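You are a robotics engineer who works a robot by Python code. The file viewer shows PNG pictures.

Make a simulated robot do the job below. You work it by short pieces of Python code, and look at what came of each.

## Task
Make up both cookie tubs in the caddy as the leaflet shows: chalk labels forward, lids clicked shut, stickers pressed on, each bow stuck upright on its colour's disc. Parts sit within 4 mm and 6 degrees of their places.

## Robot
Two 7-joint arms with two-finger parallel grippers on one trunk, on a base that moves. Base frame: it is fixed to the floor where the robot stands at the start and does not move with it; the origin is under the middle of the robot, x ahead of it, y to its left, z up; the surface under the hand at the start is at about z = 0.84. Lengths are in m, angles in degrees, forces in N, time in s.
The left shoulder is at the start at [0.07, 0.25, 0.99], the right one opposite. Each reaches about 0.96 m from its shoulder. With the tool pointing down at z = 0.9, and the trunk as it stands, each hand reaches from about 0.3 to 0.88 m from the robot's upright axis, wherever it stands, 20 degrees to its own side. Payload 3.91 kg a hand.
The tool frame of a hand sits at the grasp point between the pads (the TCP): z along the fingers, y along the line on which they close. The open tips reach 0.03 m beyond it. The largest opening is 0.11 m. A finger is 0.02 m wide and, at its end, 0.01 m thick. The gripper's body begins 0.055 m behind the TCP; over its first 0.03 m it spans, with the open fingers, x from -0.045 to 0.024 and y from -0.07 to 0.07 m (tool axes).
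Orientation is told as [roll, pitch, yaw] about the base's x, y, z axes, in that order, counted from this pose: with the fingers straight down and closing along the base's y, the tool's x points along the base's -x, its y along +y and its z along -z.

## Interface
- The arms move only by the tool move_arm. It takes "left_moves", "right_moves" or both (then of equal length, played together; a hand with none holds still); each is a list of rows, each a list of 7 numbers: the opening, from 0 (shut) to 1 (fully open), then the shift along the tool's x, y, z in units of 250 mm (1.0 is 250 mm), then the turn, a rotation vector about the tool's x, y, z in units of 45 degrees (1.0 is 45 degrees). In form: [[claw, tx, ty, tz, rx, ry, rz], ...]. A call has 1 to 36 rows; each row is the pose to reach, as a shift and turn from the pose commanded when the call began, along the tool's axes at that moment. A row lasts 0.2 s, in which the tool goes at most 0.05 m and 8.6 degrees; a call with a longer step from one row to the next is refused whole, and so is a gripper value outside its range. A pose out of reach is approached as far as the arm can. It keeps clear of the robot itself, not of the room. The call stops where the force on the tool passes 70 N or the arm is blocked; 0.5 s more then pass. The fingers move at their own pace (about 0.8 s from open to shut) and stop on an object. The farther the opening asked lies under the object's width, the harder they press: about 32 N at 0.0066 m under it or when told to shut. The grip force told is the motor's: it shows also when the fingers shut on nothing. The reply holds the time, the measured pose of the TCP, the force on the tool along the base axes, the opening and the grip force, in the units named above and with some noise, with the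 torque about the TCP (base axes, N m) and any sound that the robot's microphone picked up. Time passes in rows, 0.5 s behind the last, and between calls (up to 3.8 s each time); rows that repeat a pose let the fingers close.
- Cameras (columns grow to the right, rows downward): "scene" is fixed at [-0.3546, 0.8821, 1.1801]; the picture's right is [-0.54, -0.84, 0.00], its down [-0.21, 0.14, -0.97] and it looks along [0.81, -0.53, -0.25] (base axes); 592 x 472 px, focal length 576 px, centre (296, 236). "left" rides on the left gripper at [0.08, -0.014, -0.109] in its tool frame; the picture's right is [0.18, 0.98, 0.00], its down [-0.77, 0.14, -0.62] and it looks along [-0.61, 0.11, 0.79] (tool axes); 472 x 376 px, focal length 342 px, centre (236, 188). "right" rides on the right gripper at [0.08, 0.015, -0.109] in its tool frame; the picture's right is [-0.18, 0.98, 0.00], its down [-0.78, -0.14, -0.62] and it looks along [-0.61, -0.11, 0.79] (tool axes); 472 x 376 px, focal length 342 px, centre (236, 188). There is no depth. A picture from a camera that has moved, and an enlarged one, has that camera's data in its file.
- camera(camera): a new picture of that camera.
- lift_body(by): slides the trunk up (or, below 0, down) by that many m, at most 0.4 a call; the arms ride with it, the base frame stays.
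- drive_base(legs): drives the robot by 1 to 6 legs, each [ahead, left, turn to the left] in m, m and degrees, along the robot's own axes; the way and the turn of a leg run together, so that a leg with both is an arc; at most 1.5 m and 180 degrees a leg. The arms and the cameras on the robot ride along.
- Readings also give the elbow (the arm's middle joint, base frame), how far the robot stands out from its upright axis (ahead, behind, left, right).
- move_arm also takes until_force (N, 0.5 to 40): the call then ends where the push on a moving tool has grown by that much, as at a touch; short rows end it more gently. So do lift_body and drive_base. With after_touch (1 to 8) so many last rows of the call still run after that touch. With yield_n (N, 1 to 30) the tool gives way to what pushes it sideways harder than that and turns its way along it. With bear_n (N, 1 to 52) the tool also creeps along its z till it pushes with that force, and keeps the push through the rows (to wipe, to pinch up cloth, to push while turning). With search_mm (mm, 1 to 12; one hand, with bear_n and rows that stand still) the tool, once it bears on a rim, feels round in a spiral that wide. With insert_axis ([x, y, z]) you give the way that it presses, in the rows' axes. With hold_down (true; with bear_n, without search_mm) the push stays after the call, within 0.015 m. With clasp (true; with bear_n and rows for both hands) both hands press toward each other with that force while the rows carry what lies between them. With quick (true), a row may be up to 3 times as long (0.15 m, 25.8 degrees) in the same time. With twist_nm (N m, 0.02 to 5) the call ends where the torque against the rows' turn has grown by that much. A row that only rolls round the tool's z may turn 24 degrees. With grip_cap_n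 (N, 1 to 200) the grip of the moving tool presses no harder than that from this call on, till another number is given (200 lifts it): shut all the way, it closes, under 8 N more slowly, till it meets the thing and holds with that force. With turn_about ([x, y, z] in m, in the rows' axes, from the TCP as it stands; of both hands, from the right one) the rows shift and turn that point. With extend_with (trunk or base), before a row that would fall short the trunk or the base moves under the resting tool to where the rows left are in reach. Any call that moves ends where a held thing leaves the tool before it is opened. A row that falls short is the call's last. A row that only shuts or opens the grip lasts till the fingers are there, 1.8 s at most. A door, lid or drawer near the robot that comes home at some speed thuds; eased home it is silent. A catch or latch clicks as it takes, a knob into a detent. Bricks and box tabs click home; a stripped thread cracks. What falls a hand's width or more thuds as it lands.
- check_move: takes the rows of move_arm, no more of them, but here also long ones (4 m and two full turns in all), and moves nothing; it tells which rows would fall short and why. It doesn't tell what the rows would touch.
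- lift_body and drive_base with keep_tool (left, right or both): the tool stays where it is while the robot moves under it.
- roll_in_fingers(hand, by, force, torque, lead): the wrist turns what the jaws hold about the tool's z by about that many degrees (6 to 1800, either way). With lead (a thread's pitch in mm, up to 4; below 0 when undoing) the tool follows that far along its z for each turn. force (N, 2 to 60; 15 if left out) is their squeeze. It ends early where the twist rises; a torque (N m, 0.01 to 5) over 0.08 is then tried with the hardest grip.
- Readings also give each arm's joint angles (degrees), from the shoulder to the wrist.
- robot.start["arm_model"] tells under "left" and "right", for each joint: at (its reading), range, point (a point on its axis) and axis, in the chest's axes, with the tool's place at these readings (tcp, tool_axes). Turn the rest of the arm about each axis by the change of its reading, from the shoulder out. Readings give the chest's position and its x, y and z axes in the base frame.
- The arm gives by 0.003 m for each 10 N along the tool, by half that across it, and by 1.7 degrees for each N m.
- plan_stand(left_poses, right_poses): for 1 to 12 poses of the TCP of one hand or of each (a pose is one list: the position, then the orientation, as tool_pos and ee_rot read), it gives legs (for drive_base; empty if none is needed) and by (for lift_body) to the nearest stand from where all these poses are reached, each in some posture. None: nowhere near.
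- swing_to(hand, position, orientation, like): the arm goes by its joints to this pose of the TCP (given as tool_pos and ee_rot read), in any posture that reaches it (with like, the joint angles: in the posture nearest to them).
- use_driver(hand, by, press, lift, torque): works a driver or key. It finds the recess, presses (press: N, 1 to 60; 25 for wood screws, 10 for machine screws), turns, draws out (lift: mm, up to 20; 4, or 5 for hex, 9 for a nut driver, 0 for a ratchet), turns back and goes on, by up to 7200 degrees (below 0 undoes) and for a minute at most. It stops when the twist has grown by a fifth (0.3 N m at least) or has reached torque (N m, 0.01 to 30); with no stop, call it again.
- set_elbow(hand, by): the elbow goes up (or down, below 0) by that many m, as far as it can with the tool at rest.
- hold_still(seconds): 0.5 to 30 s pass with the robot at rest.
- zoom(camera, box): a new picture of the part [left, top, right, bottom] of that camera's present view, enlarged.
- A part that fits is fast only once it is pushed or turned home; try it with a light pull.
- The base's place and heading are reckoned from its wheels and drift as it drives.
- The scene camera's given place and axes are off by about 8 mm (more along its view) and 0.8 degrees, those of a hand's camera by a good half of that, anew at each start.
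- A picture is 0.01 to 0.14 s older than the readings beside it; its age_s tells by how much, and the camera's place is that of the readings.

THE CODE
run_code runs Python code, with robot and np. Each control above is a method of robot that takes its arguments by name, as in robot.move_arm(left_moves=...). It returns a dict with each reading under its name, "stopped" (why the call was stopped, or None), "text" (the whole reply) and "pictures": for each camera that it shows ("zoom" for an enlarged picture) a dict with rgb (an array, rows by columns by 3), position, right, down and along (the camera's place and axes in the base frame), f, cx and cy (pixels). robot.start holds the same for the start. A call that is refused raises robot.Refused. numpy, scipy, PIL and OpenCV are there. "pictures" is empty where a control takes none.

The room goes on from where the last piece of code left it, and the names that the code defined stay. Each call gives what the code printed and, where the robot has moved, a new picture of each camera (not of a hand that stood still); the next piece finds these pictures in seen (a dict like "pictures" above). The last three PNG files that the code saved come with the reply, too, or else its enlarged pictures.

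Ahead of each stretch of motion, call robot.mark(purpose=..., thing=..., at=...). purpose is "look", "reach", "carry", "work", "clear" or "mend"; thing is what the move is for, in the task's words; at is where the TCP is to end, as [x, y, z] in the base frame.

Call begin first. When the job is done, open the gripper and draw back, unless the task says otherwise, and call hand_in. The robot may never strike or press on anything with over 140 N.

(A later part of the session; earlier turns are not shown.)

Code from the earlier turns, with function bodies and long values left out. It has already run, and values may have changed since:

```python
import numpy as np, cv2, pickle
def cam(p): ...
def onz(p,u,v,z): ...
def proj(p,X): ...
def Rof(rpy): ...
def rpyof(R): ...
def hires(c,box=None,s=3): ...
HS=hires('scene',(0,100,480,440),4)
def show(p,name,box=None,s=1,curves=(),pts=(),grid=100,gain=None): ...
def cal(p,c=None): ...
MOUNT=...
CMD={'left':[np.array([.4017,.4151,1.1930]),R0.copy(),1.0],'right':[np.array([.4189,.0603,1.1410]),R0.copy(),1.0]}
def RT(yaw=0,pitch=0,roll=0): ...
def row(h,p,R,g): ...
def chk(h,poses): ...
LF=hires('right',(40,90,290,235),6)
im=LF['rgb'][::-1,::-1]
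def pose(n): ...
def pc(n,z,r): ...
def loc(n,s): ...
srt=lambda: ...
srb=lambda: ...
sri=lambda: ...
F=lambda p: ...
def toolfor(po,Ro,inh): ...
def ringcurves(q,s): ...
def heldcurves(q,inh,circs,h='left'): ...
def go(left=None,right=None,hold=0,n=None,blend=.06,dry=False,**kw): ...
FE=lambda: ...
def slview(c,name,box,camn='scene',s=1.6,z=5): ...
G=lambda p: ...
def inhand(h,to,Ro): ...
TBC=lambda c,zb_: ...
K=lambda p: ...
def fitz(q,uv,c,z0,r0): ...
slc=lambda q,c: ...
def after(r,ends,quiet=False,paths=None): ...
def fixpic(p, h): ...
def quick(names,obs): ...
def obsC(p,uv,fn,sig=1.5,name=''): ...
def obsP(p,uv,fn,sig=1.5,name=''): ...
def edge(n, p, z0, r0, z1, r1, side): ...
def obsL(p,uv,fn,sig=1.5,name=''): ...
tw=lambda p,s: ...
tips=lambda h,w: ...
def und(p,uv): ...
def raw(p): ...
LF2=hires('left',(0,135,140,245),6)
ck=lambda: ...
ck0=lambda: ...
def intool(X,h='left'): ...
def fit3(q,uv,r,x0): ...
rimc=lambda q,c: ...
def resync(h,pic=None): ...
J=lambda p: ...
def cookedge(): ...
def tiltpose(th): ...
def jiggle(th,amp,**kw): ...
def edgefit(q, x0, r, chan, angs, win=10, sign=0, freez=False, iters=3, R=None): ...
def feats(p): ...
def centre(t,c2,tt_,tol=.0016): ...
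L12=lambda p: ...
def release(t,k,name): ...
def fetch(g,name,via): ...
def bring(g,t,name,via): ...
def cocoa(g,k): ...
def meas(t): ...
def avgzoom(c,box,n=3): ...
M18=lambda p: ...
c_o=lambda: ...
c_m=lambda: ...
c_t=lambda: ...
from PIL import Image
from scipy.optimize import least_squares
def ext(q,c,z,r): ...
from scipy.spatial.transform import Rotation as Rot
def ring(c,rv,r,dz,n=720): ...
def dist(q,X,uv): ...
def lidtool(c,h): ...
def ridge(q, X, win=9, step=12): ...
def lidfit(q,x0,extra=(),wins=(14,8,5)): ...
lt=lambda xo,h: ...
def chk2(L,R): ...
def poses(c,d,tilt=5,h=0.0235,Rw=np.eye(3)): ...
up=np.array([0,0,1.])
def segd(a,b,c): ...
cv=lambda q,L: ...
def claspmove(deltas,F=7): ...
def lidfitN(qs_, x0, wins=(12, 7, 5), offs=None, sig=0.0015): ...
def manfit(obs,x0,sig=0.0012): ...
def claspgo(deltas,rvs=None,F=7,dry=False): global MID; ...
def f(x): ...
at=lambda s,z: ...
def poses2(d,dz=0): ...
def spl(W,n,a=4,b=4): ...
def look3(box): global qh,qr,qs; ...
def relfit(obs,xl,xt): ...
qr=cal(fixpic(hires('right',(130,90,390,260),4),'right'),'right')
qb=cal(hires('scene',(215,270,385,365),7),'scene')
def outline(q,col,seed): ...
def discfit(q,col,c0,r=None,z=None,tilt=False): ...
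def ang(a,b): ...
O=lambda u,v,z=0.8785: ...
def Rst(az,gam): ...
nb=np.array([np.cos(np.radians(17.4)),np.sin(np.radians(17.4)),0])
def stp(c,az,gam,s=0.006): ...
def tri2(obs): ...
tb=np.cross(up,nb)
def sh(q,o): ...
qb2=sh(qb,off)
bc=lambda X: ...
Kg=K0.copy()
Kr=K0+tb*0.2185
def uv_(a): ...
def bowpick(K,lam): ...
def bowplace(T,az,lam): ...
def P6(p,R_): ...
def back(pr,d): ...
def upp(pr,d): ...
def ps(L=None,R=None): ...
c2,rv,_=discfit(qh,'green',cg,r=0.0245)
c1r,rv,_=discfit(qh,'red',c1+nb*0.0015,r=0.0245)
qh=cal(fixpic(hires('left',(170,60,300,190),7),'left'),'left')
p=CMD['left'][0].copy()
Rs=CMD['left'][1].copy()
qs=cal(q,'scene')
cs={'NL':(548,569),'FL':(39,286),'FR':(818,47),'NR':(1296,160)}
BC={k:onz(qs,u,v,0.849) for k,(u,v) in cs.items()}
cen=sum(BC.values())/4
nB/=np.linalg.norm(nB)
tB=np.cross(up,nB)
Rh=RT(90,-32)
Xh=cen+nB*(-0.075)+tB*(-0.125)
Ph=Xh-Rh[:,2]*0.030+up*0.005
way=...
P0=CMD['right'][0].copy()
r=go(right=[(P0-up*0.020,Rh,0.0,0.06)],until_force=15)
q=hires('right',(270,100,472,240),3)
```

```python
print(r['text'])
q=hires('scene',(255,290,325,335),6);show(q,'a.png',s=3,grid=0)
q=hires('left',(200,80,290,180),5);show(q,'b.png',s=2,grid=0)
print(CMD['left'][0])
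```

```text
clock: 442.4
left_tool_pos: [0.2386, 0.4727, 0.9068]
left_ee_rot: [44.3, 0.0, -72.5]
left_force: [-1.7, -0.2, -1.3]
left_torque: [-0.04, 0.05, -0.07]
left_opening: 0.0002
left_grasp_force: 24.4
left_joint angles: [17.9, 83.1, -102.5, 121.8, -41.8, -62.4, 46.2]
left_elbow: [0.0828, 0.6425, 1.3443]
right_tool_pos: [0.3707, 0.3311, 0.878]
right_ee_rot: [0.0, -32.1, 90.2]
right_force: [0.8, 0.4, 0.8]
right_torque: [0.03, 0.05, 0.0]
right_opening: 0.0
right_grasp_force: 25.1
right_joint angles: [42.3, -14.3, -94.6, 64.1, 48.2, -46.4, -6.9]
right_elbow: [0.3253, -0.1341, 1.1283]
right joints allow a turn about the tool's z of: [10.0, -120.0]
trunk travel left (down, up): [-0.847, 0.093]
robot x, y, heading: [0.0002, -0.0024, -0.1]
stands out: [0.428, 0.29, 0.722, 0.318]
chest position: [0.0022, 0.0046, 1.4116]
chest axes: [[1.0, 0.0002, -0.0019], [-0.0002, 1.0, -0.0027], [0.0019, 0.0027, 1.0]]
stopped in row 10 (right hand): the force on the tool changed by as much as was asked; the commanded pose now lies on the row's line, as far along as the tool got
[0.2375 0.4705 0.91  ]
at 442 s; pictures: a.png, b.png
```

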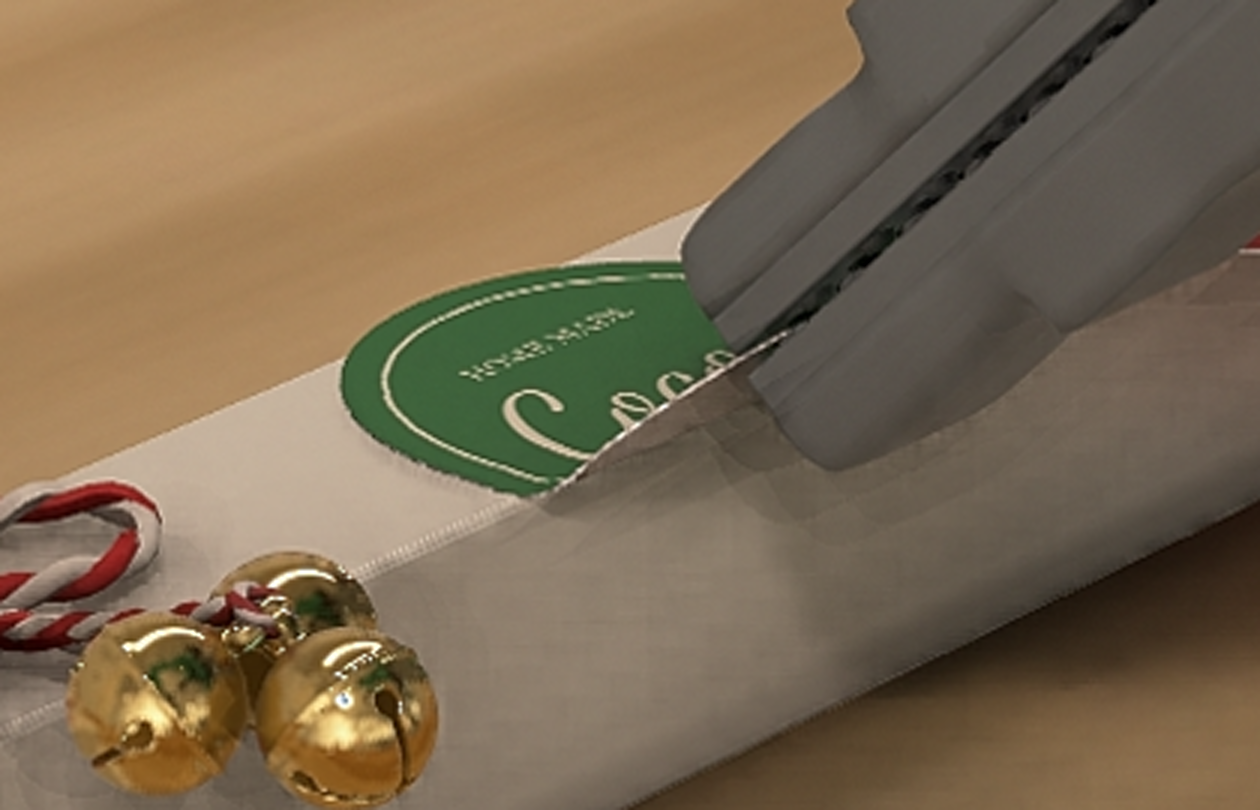

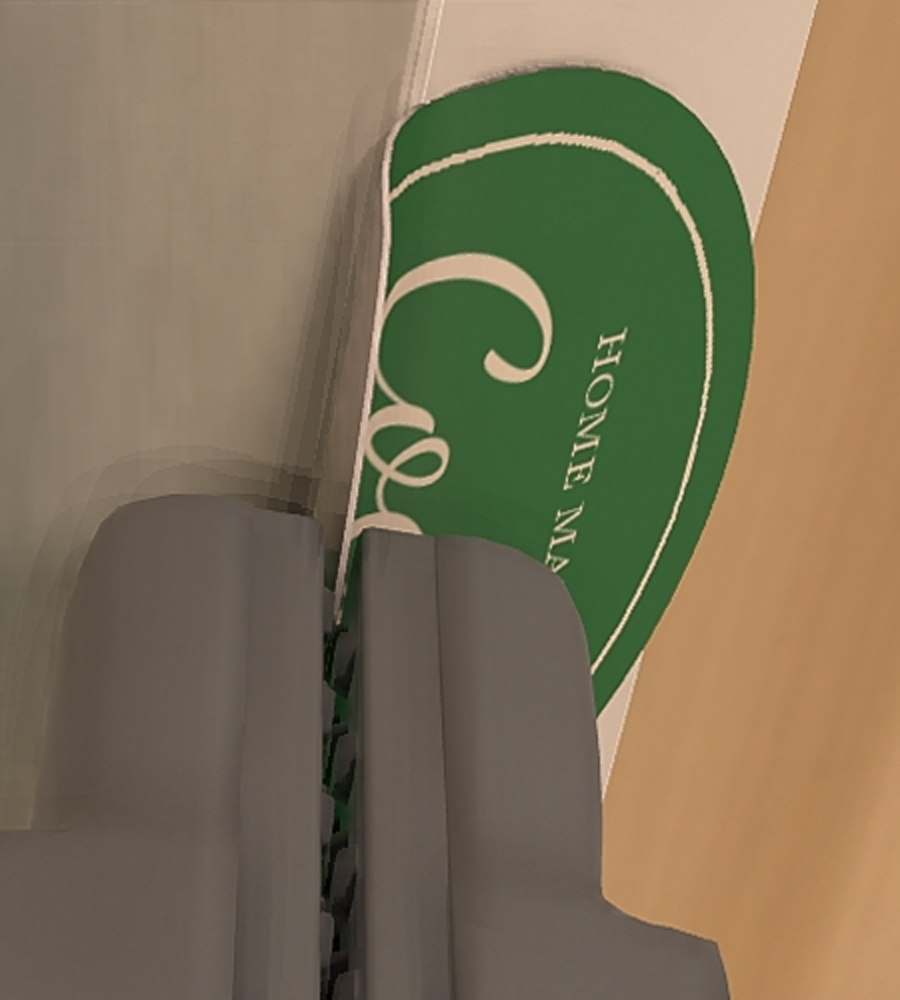

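```python
CMD['left'][0]=np.array([0.2386,0.4727,0.9070]);CMD['right'][0]=np.array([0.3715,0.3308,0.878])
P0=CMD['right'][0].copy()
r=go(right=[(P0-up*0.006,Rh,0.0,0.06)],hold=1)
print(np.round(r['left_force'],1),np.round(r['right_force'],1))
```

```text
right pos [0.3706 0.3308 0.8779] rot [0.0, -32.6, 90.4] err mm [-0.9  0.   5.9] [0.6 0.  0.4] F [0.8, -1.8, 15.9] T [0.06, -0.04, 0.01] open 0.0 grip 24.7 q [42.2, -14.3, -94.5, 63.9, 48.1, -45.9, -7.3]
clock: 443.5 | right joints allow a turn about the tool's z of: [10.0, -110.0] | stopped: None
[-1.6  1.2 -0.4] [ 0.8 -1.8 15.9]
at 444 s; pictures: scene
```

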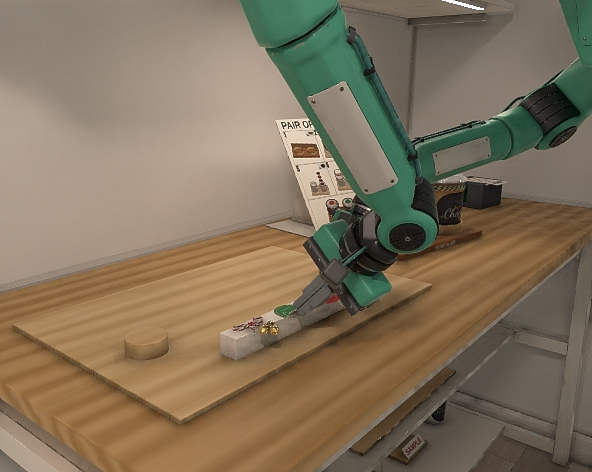

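```python
p0g=CMD['left'][0].copy()
robot.mark(purpose='work',thing='green Cocoa sticker',at=list(map(float,p0g+up*0.02)))
for k,d in enumerate([0.0035,0.005,0.0065,0.008,0.010]):
    pp=p0g+up*d
    r=after(robot.move_arm(left_moves=[row('left',(CMD['left'][0]+pp)/2,Rs,0),row('left',pp,Rs,0)]),{'left':(pp,Rs,0.)})
    print(d,np.round(r['left_force'],2),np.round(r['right_force'],2),r['stopped'],[l for l in r['text'].split('\n') if 'sound' in l or 'hear' in l])
    if r['stopped'] or r['left_force'][2]<-18.5 or (k>0 and r['left_force'][2]>-3): break
q=hires('scene',(255,280,325,335),6);show(q,'a.png',s=3,grid=0)
q=hires('left',(200,80,290,180),5);show(q,'b.png',s=2,grid=0)
```

```text
left pos [0.2388 0.4727 0.907 ] rot [44.1, 0.1, -72.3] err mm [ 0.2  0.  -3.5] [-0.2  0.9  0.3] F [0.5, 1.1, -11.2] T [-0.06, 0.28, 0.01] open 0.0002 grip 24.3 q [17.9, 83.2, -102.4, 121.8, -41.5, -62.1, 46.1]
clock: 444.1 | left joints allow a turn about the tool's z of: [220.0, -120.0] | stopped: None
0.0035 [  0.5   1.1 -11.2] [-0.6 -3.1 16.5] None []
left pos [0.2391 0.4722 0.9077] rot [43.8, 0.0, -72.4] err mm [ 0.5 -0.5 -4.3] [-0.4  1.1  0.2] F [-1.0, 0.8, -13.4] T [-0.08, 0.38, 0.0] open 0.0003 grip 25.1 q [18.1, 83.4, -102.3, 122.0, -41.1, -61.8, 45.8]
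clock: 444.6 | left joints allow a turn about the tool's z of: [220.0, -120.0] | stopped: None
0.005 [ -1.    0.8 -13.4] [ 0.5 -3.6 15.8] None []
left pos [0.2399 0.4731 0.912 ] rot [43.9, 0.1, -72.4] err mm [ 1.3  0.4 -1.5] [-0.2  1.1  0.2] F [1.3, 0.8, -8.8] T [0.02, 0.21, 0.02] open 0.0005 grip 25.7 q [18.0, 83.7, -102.3, 122.5, -41.1, -62.0, 45.6]
clock: 445.5 | left joints allow a turn about the tool's z of: [220.0, -120.0] | stopped: None
0.0065 [ 1.3  0.8 -8.8] [ 0.7 -1.7 15.6] None []
left pos [0.2389 0.4741 0.9149] rot [44.4, 0.0, -72.5] err mm [0. 0. 0.] [0. 0. 0.] F [-0.1, -0.1, 0.4] T [0.01, 0.01, 0.01] open 0.0002 grip 17.3 q [17.9, 84.1, -102.3, 123.0, -41.7, -62.4, 45.9]
clock: 446.6 | left joints allow a turn about the tool's z of: [220.0, -120.0] | stopped in row 2 (left hand): the held thing left the tool; the commanded pose is now the measured one | stopped: stopped in row 2 (left hand): the held thing left the tool; the commanded pose is now the measured one
0.008 [-0.1 -0.1  0.4] [0.6 0.9 0.3] stopped in row 2 (left hand): the held thing left the tool; the commanded pose is now the measured one []
at 447 s; pictures: scene, left, a.png, b.png
```

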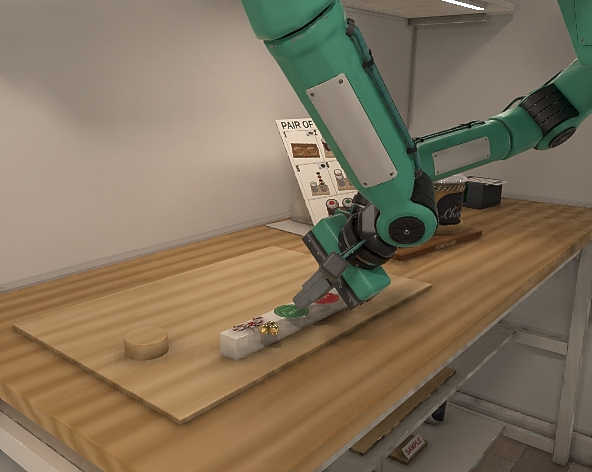

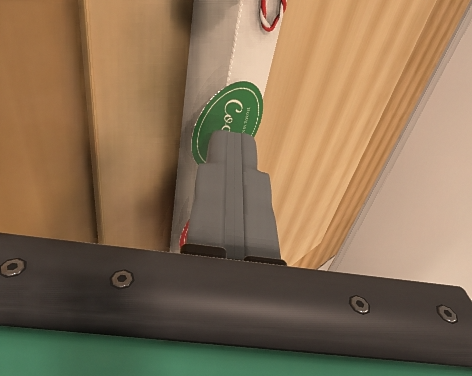

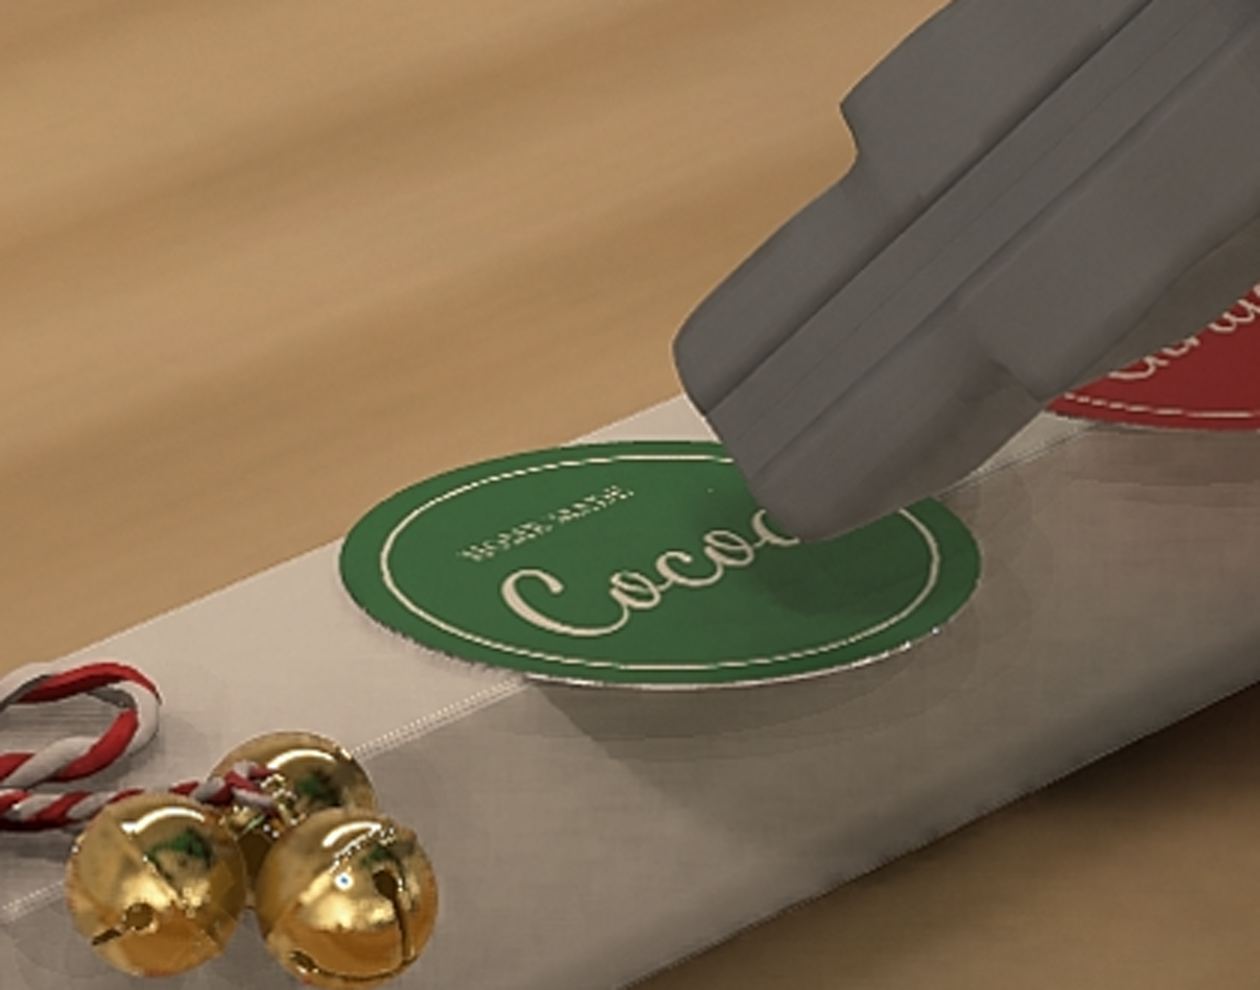

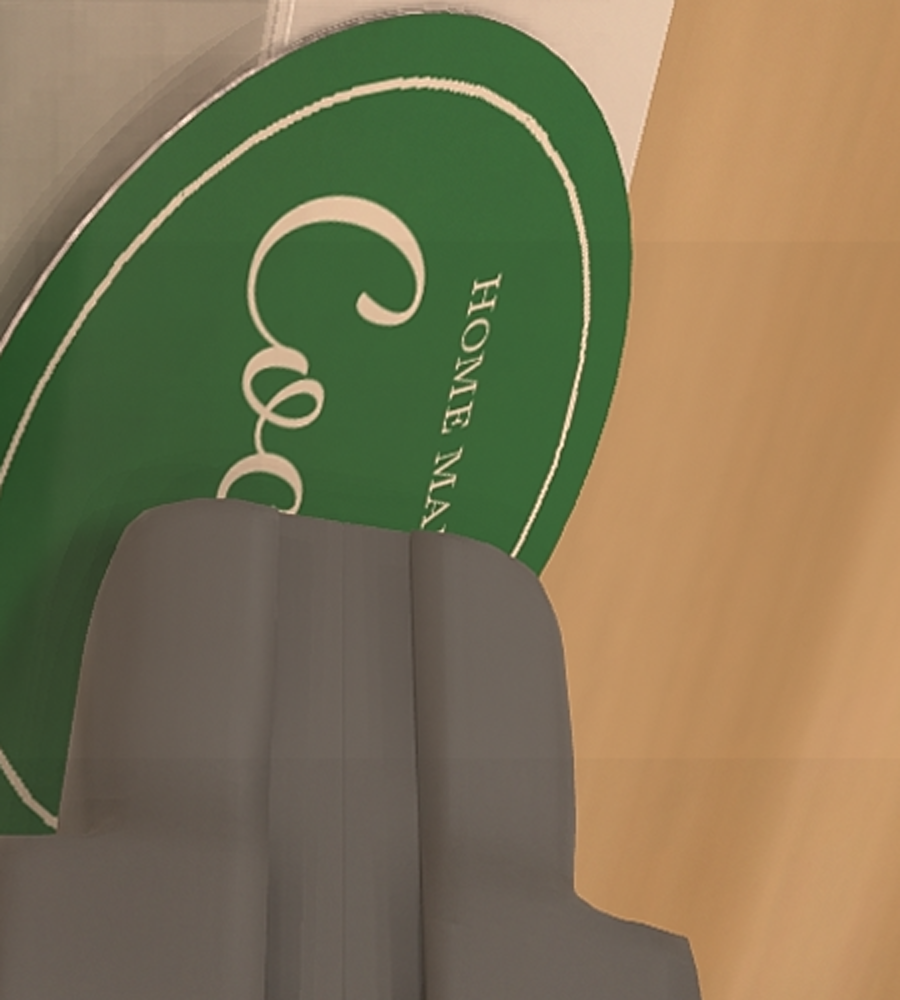

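```python
import os
print(sorted(os.listdir('.')))
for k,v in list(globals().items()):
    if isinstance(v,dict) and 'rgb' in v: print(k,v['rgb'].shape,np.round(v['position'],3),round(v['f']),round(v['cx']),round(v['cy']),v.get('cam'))
print(r['text'])
```

```text
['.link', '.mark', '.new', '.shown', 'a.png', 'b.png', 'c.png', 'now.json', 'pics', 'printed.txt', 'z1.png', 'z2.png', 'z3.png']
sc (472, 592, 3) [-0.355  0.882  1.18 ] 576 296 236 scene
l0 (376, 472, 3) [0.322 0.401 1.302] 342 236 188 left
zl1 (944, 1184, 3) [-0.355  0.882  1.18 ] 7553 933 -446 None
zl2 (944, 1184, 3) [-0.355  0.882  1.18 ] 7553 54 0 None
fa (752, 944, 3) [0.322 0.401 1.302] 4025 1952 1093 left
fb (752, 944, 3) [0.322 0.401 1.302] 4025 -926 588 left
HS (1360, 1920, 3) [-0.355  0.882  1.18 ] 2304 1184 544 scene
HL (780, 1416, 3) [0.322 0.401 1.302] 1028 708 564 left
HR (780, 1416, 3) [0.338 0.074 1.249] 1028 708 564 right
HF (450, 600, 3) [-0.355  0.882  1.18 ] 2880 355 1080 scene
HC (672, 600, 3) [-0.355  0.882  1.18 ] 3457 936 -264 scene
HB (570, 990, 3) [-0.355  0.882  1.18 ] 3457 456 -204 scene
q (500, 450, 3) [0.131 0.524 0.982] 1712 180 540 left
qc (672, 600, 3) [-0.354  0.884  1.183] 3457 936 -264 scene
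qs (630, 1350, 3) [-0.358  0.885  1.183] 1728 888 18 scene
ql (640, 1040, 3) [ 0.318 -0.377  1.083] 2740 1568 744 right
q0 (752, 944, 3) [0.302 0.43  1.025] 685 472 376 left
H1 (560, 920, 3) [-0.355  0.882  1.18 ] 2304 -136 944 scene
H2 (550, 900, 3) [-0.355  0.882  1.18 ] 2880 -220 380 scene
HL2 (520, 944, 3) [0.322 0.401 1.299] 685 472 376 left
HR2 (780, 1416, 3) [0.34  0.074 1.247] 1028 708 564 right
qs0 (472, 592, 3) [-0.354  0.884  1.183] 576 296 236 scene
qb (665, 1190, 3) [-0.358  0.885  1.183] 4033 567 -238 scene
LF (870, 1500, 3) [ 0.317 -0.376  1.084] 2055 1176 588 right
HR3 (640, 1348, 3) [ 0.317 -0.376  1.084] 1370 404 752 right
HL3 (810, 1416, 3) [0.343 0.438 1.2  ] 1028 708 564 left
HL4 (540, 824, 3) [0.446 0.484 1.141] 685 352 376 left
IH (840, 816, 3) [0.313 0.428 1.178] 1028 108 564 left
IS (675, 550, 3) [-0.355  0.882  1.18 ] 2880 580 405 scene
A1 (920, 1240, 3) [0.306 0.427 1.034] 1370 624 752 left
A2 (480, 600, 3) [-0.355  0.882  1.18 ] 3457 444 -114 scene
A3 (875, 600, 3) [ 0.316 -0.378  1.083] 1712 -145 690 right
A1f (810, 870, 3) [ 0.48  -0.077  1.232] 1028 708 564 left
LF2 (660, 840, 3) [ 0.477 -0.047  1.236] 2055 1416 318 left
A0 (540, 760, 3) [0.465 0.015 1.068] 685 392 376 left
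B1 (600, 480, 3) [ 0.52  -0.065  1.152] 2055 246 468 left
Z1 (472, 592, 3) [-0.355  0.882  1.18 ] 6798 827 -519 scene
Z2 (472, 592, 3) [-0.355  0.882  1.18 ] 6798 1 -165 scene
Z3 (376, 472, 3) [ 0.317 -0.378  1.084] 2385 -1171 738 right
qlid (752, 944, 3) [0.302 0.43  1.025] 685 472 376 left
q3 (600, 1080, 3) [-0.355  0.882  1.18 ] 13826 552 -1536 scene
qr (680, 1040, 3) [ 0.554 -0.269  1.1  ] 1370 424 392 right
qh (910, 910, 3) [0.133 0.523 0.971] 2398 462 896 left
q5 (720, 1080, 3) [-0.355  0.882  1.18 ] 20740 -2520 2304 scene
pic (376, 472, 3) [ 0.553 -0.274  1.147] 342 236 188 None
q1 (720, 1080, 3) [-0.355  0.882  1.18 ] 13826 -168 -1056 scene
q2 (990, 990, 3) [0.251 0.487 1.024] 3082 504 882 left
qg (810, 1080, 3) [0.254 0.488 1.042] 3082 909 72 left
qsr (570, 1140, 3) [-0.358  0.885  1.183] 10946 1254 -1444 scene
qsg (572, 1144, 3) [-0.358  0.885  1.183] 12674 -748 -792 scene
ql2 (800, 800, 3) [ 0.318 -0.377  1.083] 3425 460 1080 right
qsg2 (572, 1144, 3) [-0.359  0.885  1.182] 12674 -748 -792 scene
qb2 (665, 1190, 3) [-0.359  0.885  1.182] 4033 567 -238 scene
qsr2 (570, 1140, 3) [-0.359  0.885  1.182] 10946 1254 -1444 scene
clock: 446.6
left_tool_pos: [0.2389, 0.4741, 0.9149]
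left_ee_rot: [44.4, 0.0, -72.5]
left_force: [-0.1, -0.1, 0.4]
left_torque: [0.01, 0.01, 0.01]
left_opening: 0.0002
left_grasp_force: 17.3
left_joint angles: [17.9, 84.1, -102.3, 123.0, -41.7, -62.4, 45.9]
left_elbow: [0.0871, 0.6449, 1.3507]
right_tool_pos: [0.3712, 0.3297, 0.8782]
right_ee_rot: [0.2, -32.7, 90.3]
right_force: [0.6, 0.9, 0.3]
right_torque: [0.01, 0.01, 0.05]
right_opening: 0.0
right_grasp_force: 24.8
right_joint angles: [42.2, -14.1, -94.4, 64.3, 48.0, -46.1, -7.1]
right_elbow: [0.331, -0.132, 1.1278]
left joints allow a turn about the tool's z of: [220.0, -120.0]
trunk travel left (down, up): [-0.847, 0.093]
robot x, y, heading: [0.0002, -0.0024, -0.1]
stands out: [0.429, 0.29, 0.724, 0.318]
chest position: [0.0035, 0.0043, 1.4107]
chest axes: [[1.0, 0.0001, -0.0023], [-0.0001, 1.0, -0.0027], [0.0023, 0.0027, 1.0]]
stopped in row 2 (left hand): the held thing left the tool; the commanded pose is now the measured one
at 447 s; pictures: none, as the robot has not moved
```

```python
qb3=cal(hires('scene',(215,270,385,365),7),'scene')
im=np.vstack([qb['rgb'],qb3['rgb']]);Image.fromarray(im).save('a.png')
show(LF,'b.png',grid=0)
show(LF2,'c.png',grid=0,s=1.5)
```

```text
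Traceback (most recent call last):
  File "code179", line 1, in <module>
    qb3=cal(hires('scene',(215,270,385,365),7),'scene')
  File "code14", line 9, in cal
    c=c or p['cam'];o,R=cam(p);x=P[c]
                                 ~^^^
IndexError: only integers, slices (`:`), ellipsis (`...`), numpy.newaxis (`None`) and integer or boolean arrays are valid indices
at 447 s; pictures: 1695_zoom.png, 1696_zoom.png, 1697_zoom.png
```

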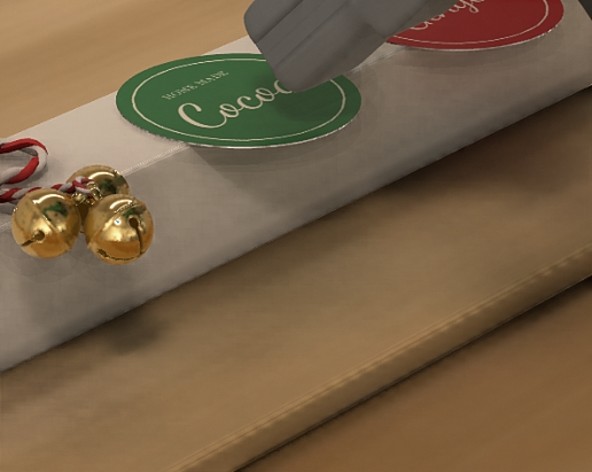

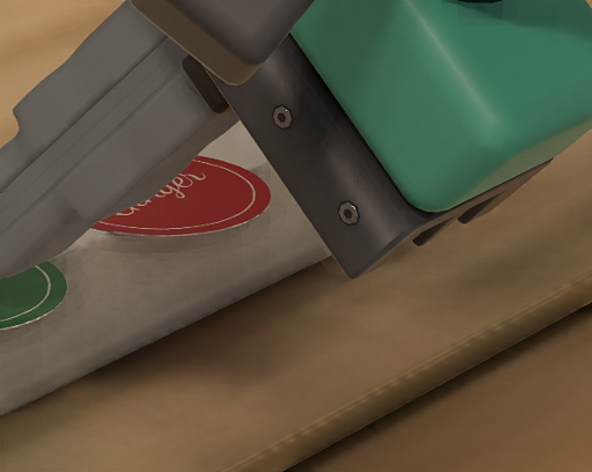

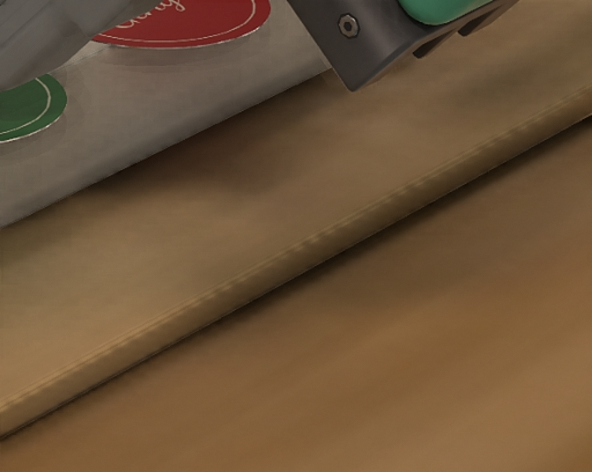

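```python
import linecache,re
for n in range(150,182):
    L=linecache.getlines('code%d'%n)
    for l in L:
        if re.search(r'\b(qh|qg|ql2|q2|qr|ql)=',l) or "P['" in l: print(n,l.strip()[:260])
print(MOUNT,p)
def recov(raw,c):
    o,R=cam(raw);U,_,Vt=np.linalg.svd(R);R=U@Vt;o2,R2=cam(c)
    return np.r_[R@(o2-o),Rot.from_matrix(R2@R.T).as_rotvec()]
def fixat(h,t,R):
    m=MOUNT[h];Rc=m[1]@R.T;return dict(position=t+R@m[0],right=Rc[0],down=Rc[1],along=Rc[2])
np.set_printoptions(precision=5)
print('scene',recov(HS,qs),recov(HS,qb),recov(HS,qb2))
print('left qh',recov(fixat('left',p,Rs),qh))
for nm in('ql','ql2','LF','A3'): print('right',nm,recov(fixat('right',np.array([0.4101,-0.2799,1.0502]),RT(52,-40)),globals()[nm]))
np.set_printoptions(precision=4)
```

```text
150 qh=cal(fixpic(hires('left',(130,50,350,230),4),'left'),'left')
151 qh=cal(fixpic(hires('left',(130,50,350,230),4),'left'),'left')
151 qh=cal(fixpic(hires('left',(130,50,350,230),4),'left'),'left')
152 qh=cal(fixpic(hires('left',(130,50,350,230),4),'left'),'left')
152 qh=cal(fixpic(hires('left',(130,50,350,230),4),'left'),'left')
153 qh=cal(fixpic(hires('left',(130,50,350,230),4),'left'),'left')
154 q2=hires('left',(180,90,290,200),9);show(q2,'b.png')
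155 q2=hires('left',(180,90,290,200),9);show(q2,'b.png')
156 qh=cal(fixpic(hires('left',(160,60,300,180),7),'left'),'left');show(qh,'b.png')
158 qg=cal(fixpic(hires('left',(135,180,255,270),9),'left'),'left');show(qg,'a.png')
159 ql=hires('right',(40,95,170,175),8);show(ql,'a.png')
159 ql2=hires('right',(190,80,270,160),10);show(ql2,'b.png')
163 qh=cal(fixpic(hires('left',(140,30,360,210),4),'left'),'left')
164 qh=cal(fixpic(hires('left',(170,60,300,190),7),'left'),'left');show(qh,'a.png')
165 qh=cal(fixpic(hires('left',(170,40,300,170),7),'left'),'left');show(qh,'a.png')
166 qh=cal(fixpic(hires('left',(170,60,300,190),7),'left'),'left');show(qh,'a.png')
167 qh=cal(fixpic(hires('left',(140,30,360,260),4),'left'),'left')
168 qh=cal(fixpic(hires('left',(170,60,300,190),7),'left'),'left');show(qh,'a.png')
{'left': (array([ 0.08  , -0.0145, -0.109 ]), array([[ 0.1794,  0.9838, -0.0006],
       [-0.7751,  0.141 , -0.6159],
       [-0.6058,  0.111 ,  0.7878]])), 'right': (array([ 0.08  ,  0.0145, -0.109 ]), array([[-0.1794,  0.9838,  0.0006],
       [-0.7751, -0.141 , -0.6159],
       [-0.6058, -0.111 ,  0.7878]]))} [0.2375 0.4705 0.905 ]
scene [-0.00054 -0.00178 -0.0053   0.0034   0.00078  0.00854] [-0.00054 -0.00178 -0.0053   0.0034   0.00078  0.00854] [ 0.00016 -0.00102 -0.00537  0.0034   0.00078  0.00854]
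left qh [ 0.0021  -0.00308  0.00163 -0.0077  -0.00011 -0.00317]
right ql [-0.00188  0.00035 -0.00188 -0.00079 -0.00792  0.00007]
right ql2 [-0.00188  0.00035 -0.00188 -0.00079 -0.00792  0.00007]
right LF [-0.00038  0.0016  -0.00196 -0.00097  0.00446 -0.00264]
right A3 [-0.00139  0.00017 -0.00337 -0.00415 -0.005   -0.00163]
at 447 s; pictures: none, as the robot has not moved
```

```python
P={'scene':recov(HS,qs),'left':recov(fixat('left',p,Rs),qh),'right':np.zeros(6)}
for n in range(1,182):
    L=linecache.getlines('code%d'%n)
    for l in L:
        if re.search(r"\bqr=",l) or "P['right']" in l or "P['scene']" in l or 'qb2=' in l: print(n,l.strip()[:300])
print(cam(qr))
qb3=cal(hires('scene',(215,270,385,365),7),'scene')
im=np.vstack([qb['rgb'],qb3['rgb']]);Image.fromarray(im).save('a.png')
show(LF,'b.png',grid=0)
show(LF2,'c.png',grid=0,s=1.5)
```

```text
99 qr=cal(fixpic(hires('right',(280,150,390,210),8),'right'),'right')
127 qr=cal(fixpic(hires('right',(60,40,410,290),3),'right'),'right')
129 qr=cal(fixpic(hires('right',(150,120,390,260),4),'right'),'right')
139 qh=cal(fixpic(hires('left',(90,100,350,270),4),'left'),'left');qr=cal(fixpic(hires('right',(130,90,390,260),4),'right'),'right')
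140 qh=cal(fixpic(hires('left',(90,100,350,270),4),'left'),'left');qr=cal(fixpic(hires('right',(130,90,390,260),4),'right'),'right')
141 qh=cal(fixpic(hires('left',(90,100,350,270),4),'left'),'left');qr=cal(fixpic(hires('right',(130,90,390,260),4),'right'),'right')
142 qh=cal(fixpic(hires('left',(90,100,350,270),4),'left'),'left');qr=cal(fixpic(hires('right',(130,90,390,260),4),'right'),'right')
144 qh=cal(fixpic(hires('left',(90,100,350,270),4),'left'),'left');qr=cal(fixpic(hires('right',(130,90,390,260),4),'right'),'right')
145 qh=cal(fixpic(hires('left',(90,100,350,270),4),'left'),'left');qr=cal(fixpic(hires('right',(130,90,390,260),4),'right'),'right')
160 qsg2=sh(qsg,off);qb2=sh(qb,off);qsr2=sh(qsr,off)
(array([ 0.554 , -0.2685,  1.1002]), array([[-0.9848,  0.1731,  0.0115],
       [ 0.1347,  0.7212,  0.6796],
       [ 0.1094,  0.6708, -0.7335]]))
at 447 s; pictures: a.png, b.png, c.png
```

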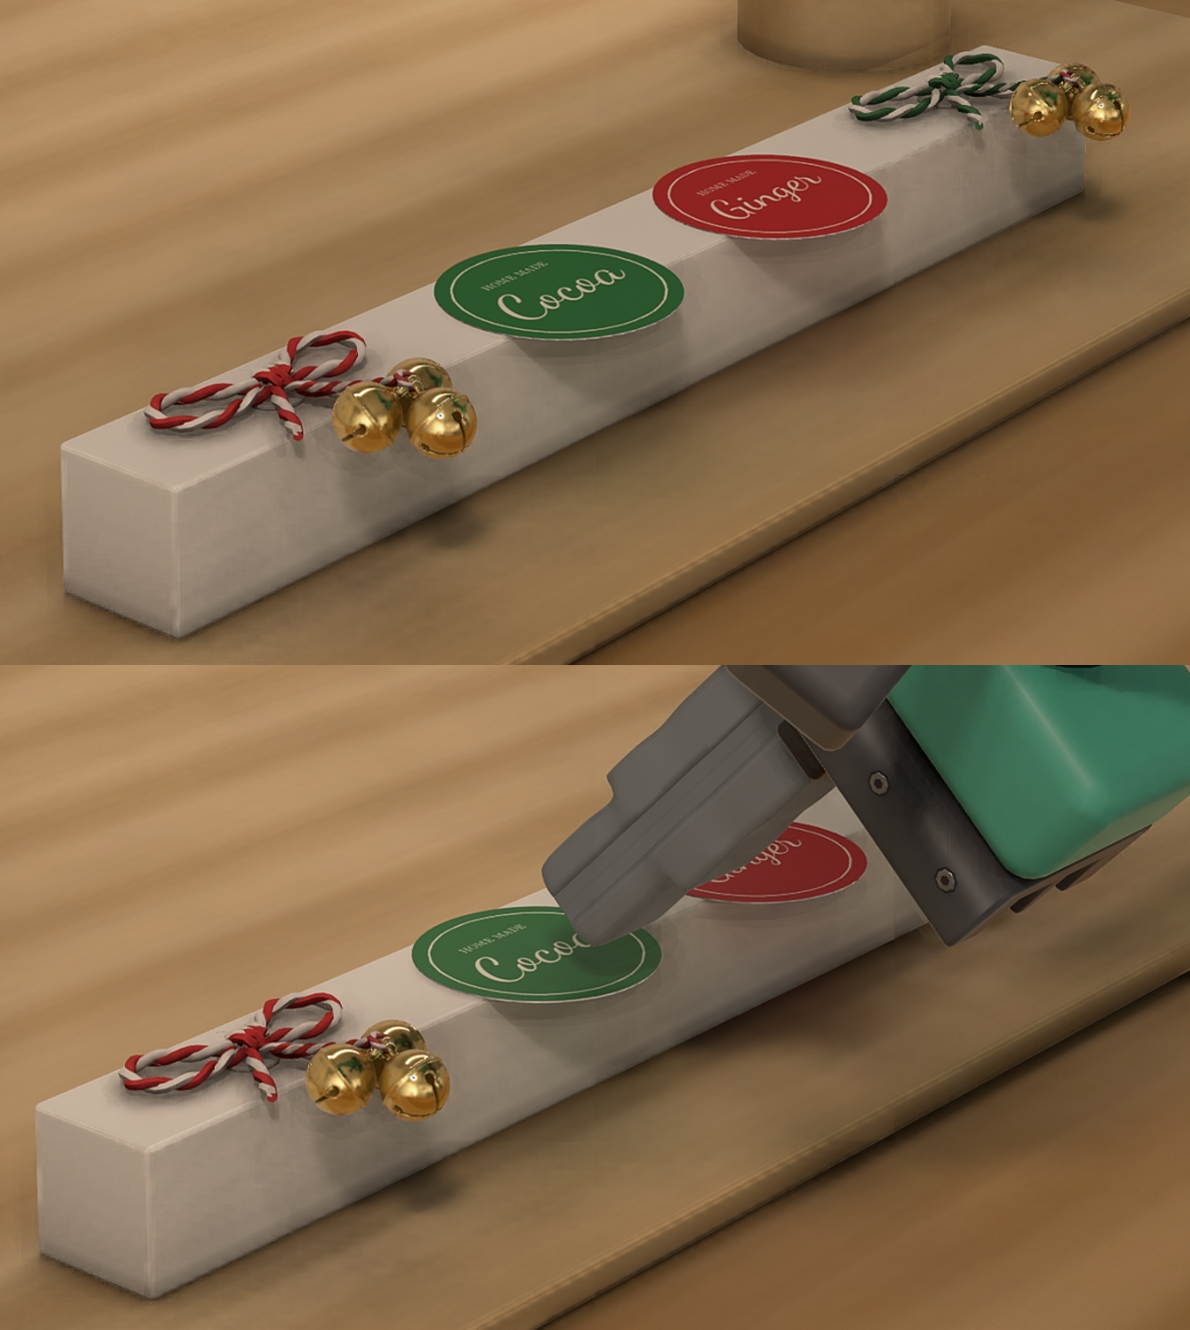

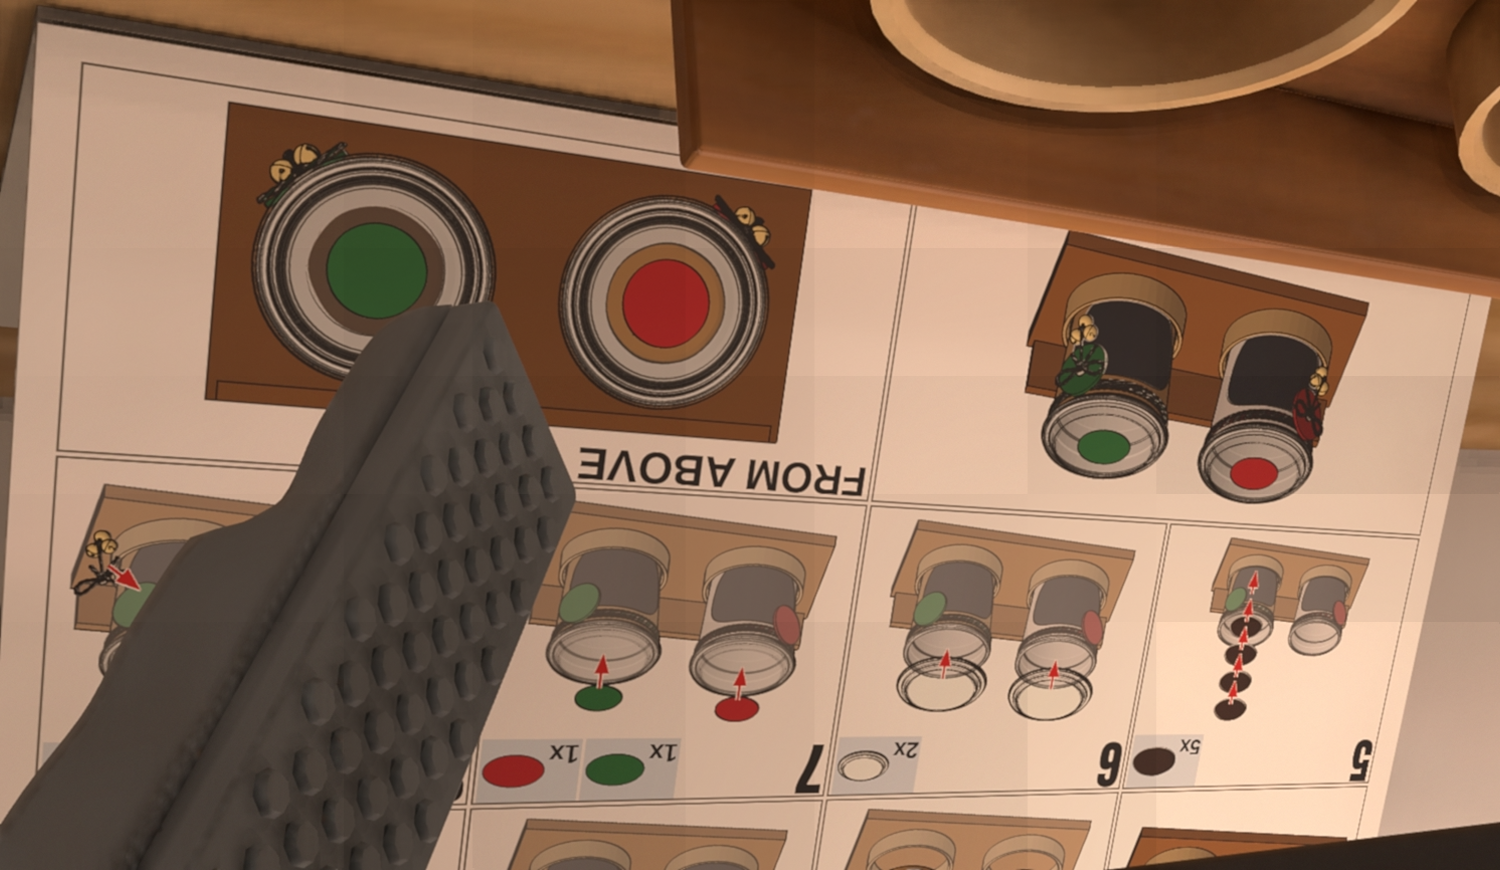

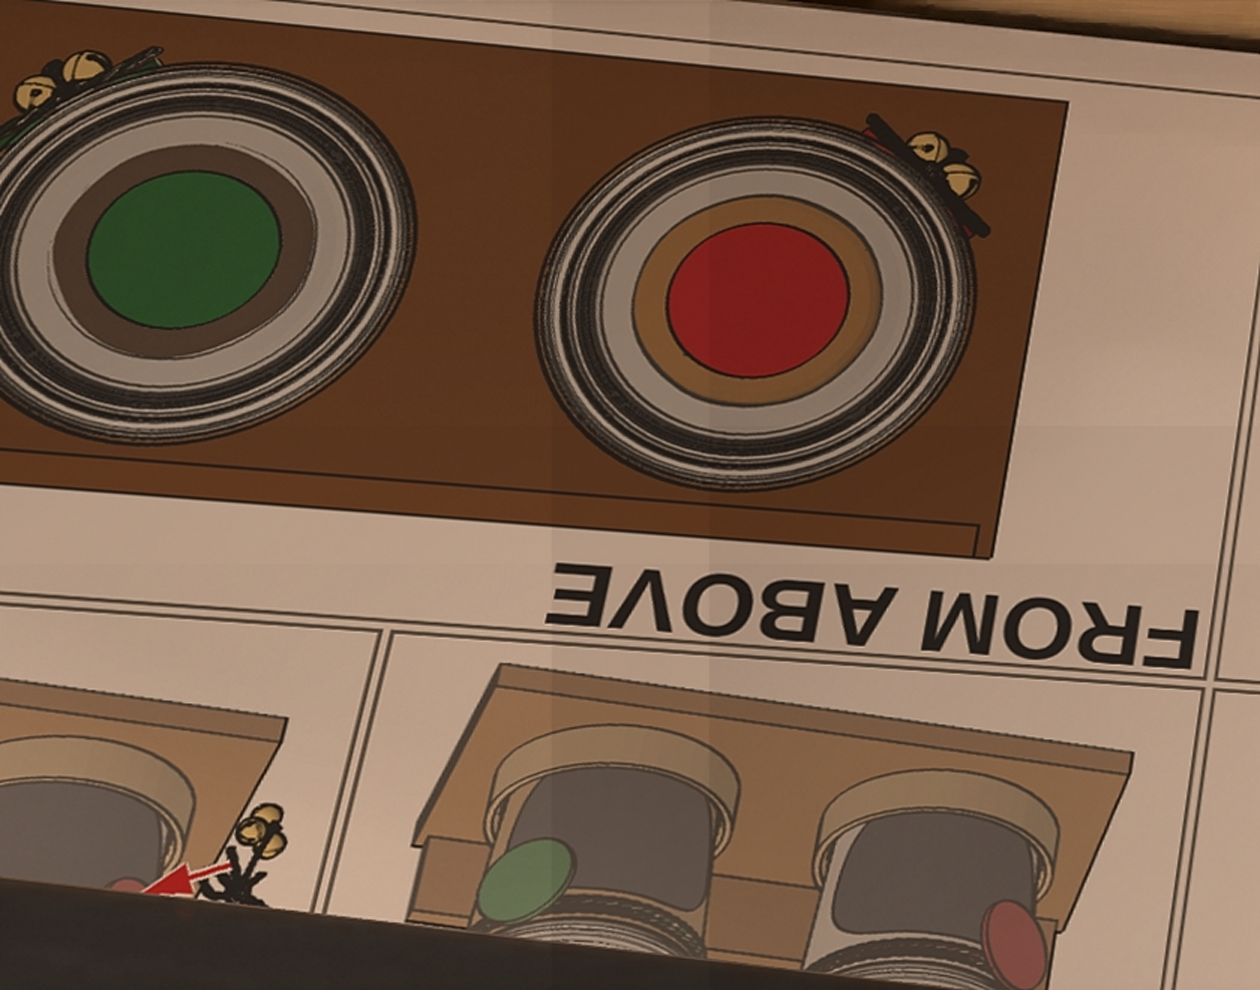

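```python
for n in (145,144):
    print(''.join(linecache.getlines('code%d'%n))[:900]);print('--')
print(CMD['left'][0],rpyof(CMD['left'][1]),rpyof(Rs))
Rs=Rst(17.4,45)
qh=cal(fixpic(hires('left',(170,60,290,190),7),'left'),'left')
qsn=cal(hires('scene',(265,295,345,325),12),'scene')
cg,_,_=discfit(qh,'green',c2+nb*0.004+up*0.0,z=0.878) if False else (None,None,None)
show(qh,'a.png',grid=100);show(qsn,'b.png',grid=100)
print(proj(qh,c2),proj(qsn,c2))
```

```text
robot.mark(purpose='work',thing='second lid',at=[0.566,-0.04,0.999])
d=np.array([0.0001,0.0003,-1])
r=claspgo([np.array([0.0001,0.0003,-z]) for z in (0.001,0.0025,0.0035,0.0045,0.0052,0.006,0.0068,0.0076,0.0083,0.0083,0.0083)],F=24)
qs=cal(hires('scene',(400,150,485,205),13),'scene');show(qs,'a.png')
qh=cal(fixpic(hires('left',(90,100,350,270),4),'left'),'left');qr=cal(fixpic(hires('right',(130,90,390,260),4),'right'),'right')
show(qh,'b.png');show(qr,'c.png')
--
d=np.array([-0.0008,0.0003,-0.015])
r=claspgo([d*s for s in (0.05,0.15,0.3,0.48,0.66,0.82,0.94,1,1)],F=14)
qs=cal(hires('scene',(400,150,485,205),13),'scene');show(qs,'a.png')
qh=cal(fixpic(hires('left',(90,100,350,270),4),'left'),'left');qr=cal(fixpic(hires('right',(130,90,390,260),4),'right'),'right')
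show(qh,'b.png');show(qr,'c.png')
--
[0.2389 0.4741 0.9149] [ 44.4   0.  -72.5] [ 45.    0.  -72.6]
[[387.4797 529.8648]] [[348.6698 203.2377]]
at 447 s; pictures: a.png, b.png
```

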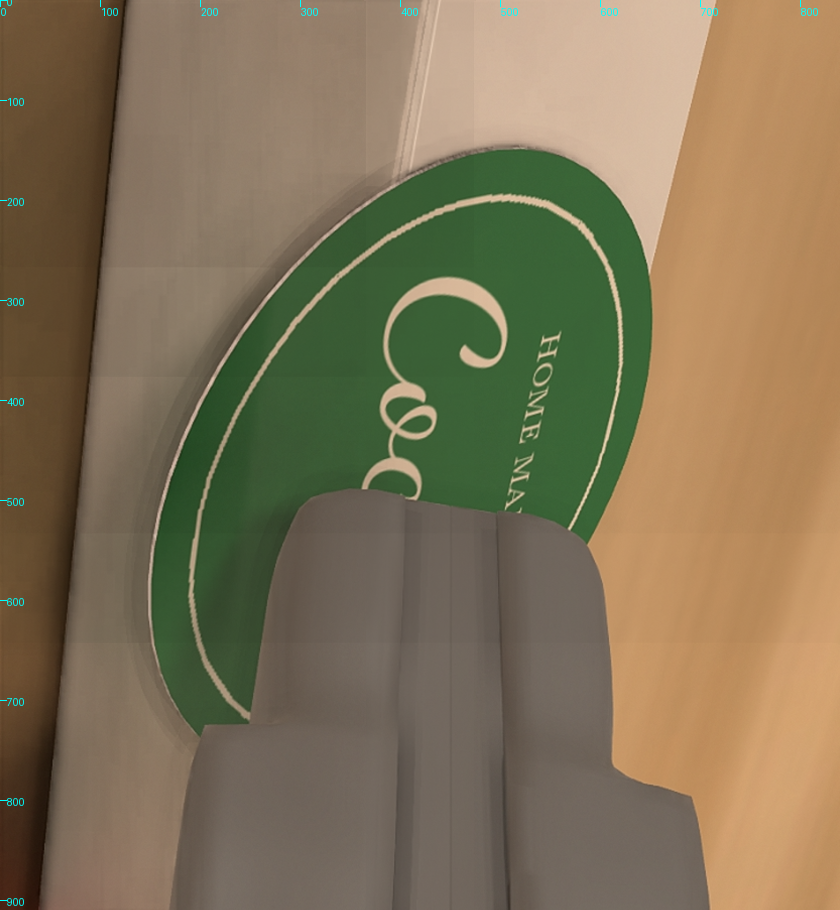

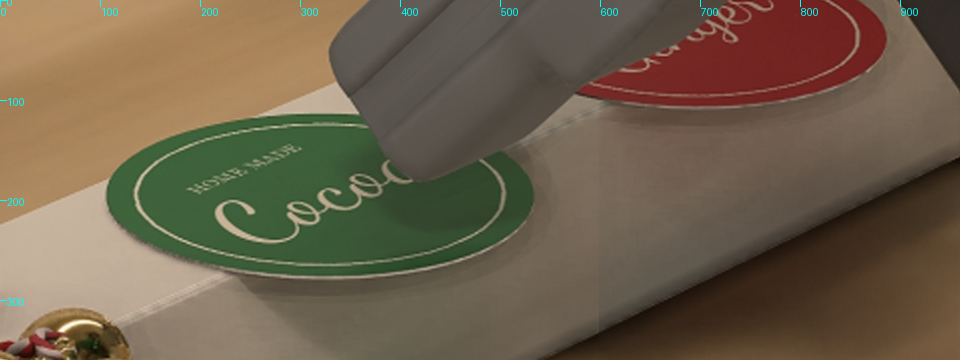

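```python
uvh=outline(qh,'green',(450,350));uvs=outline(qsn,'green',(200,190))
mh=~((uvh[:,0]>198)&(uvh[:,1]>480)&(uvh[:,0]<600)&(uvh[:,1]>480+np.clip((300-uvh[:,0])*1.2,0,230)))
uvh=uvh[mh];uvs=uvs[~((uvs[:,0]>345)&(uvs[:,0]<490)&(uvs[:,1]<190))]
for nm,qq,uv in(('hand',qh,uvh),('scene',qsn,uvs)):
    for mode in('z','r'):
        f=lambda x:dist(qq,ring(np.r_[x[:2],0.878 if mode=='z' else x[2]],[0,0],x[2] if mode=='z' else 0.0245,0),uv)
        s=least_squares(f,[c2[0],c2[1],0.0245 if mode=='z' else 0.878],x_scale=1e-3,loss='cauchy');print(nm,mode,s.x,np.median(abs(s.fun)))
        if nm=='hand' and mode=='r': cg=s.x.copy()
show(qh,'a.png',curves=[proj(qh,ring(cg,[0,0],0.0245,0))],pts=uvh)
for nm,(u,v) in dict(front1=(432,0),front2=(404,170),back1=(716,0),back2=(652,268)).items():
    X=onz(qh,u,v,cg[2]-0.0005);print(nm,np.round([(X-cg)@nb,(X-cg)@tb],4))
# pad plane at the force-free pinch
Rq=Rof([44.3,0,-72.5]);pq=np.array([0.2386,0.4727,0.9068])
tip=pq+Rq[:,2]*0.0301;print('tip rel',(tip-cg)@nb,(tip-cg)@tb,tip[2]-cg[2])
lam=(cg[2]-tip[2])/Rq[2,2];H=tip+Rq[:,2]*lam;print('hinge',lam,(H-cg)@nb)
# right camera correction from the last clasp picture
for yaw in (9.84,):
    o,Rr=cam(qr);m=MOUNT['right'];Rt=Rr.T@m[1];print(rpyof(Rt),o-Rt@m[0])
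```

```text
hand z [0.2722 0.4849 0.0246] 0.7321453935946273
hand r [0.2718 0.485  0.8783] 0.7321507591608589
scene z [0.2757 0.4816 0.0247] 0.49085437645405056
scene r [0.2708 0.4847 0.8804] 0.49086943215646917
front1 [-0.0066  0.035 ]
front2 [-0.0065  0.024 ]
back1 [0.0222 0.0324]
back2 [0.0223 0.0123]
tip rel -0.01430601696858292 -0.001821636088194169 0.006946062371642192
hinge 0.0097053694197733 -0.007527648939116591
[-0.1795 -4.8394 90.3485] [ 0.5683 -0.1795  0.9984]
at 447 s; pictures: a.png
```

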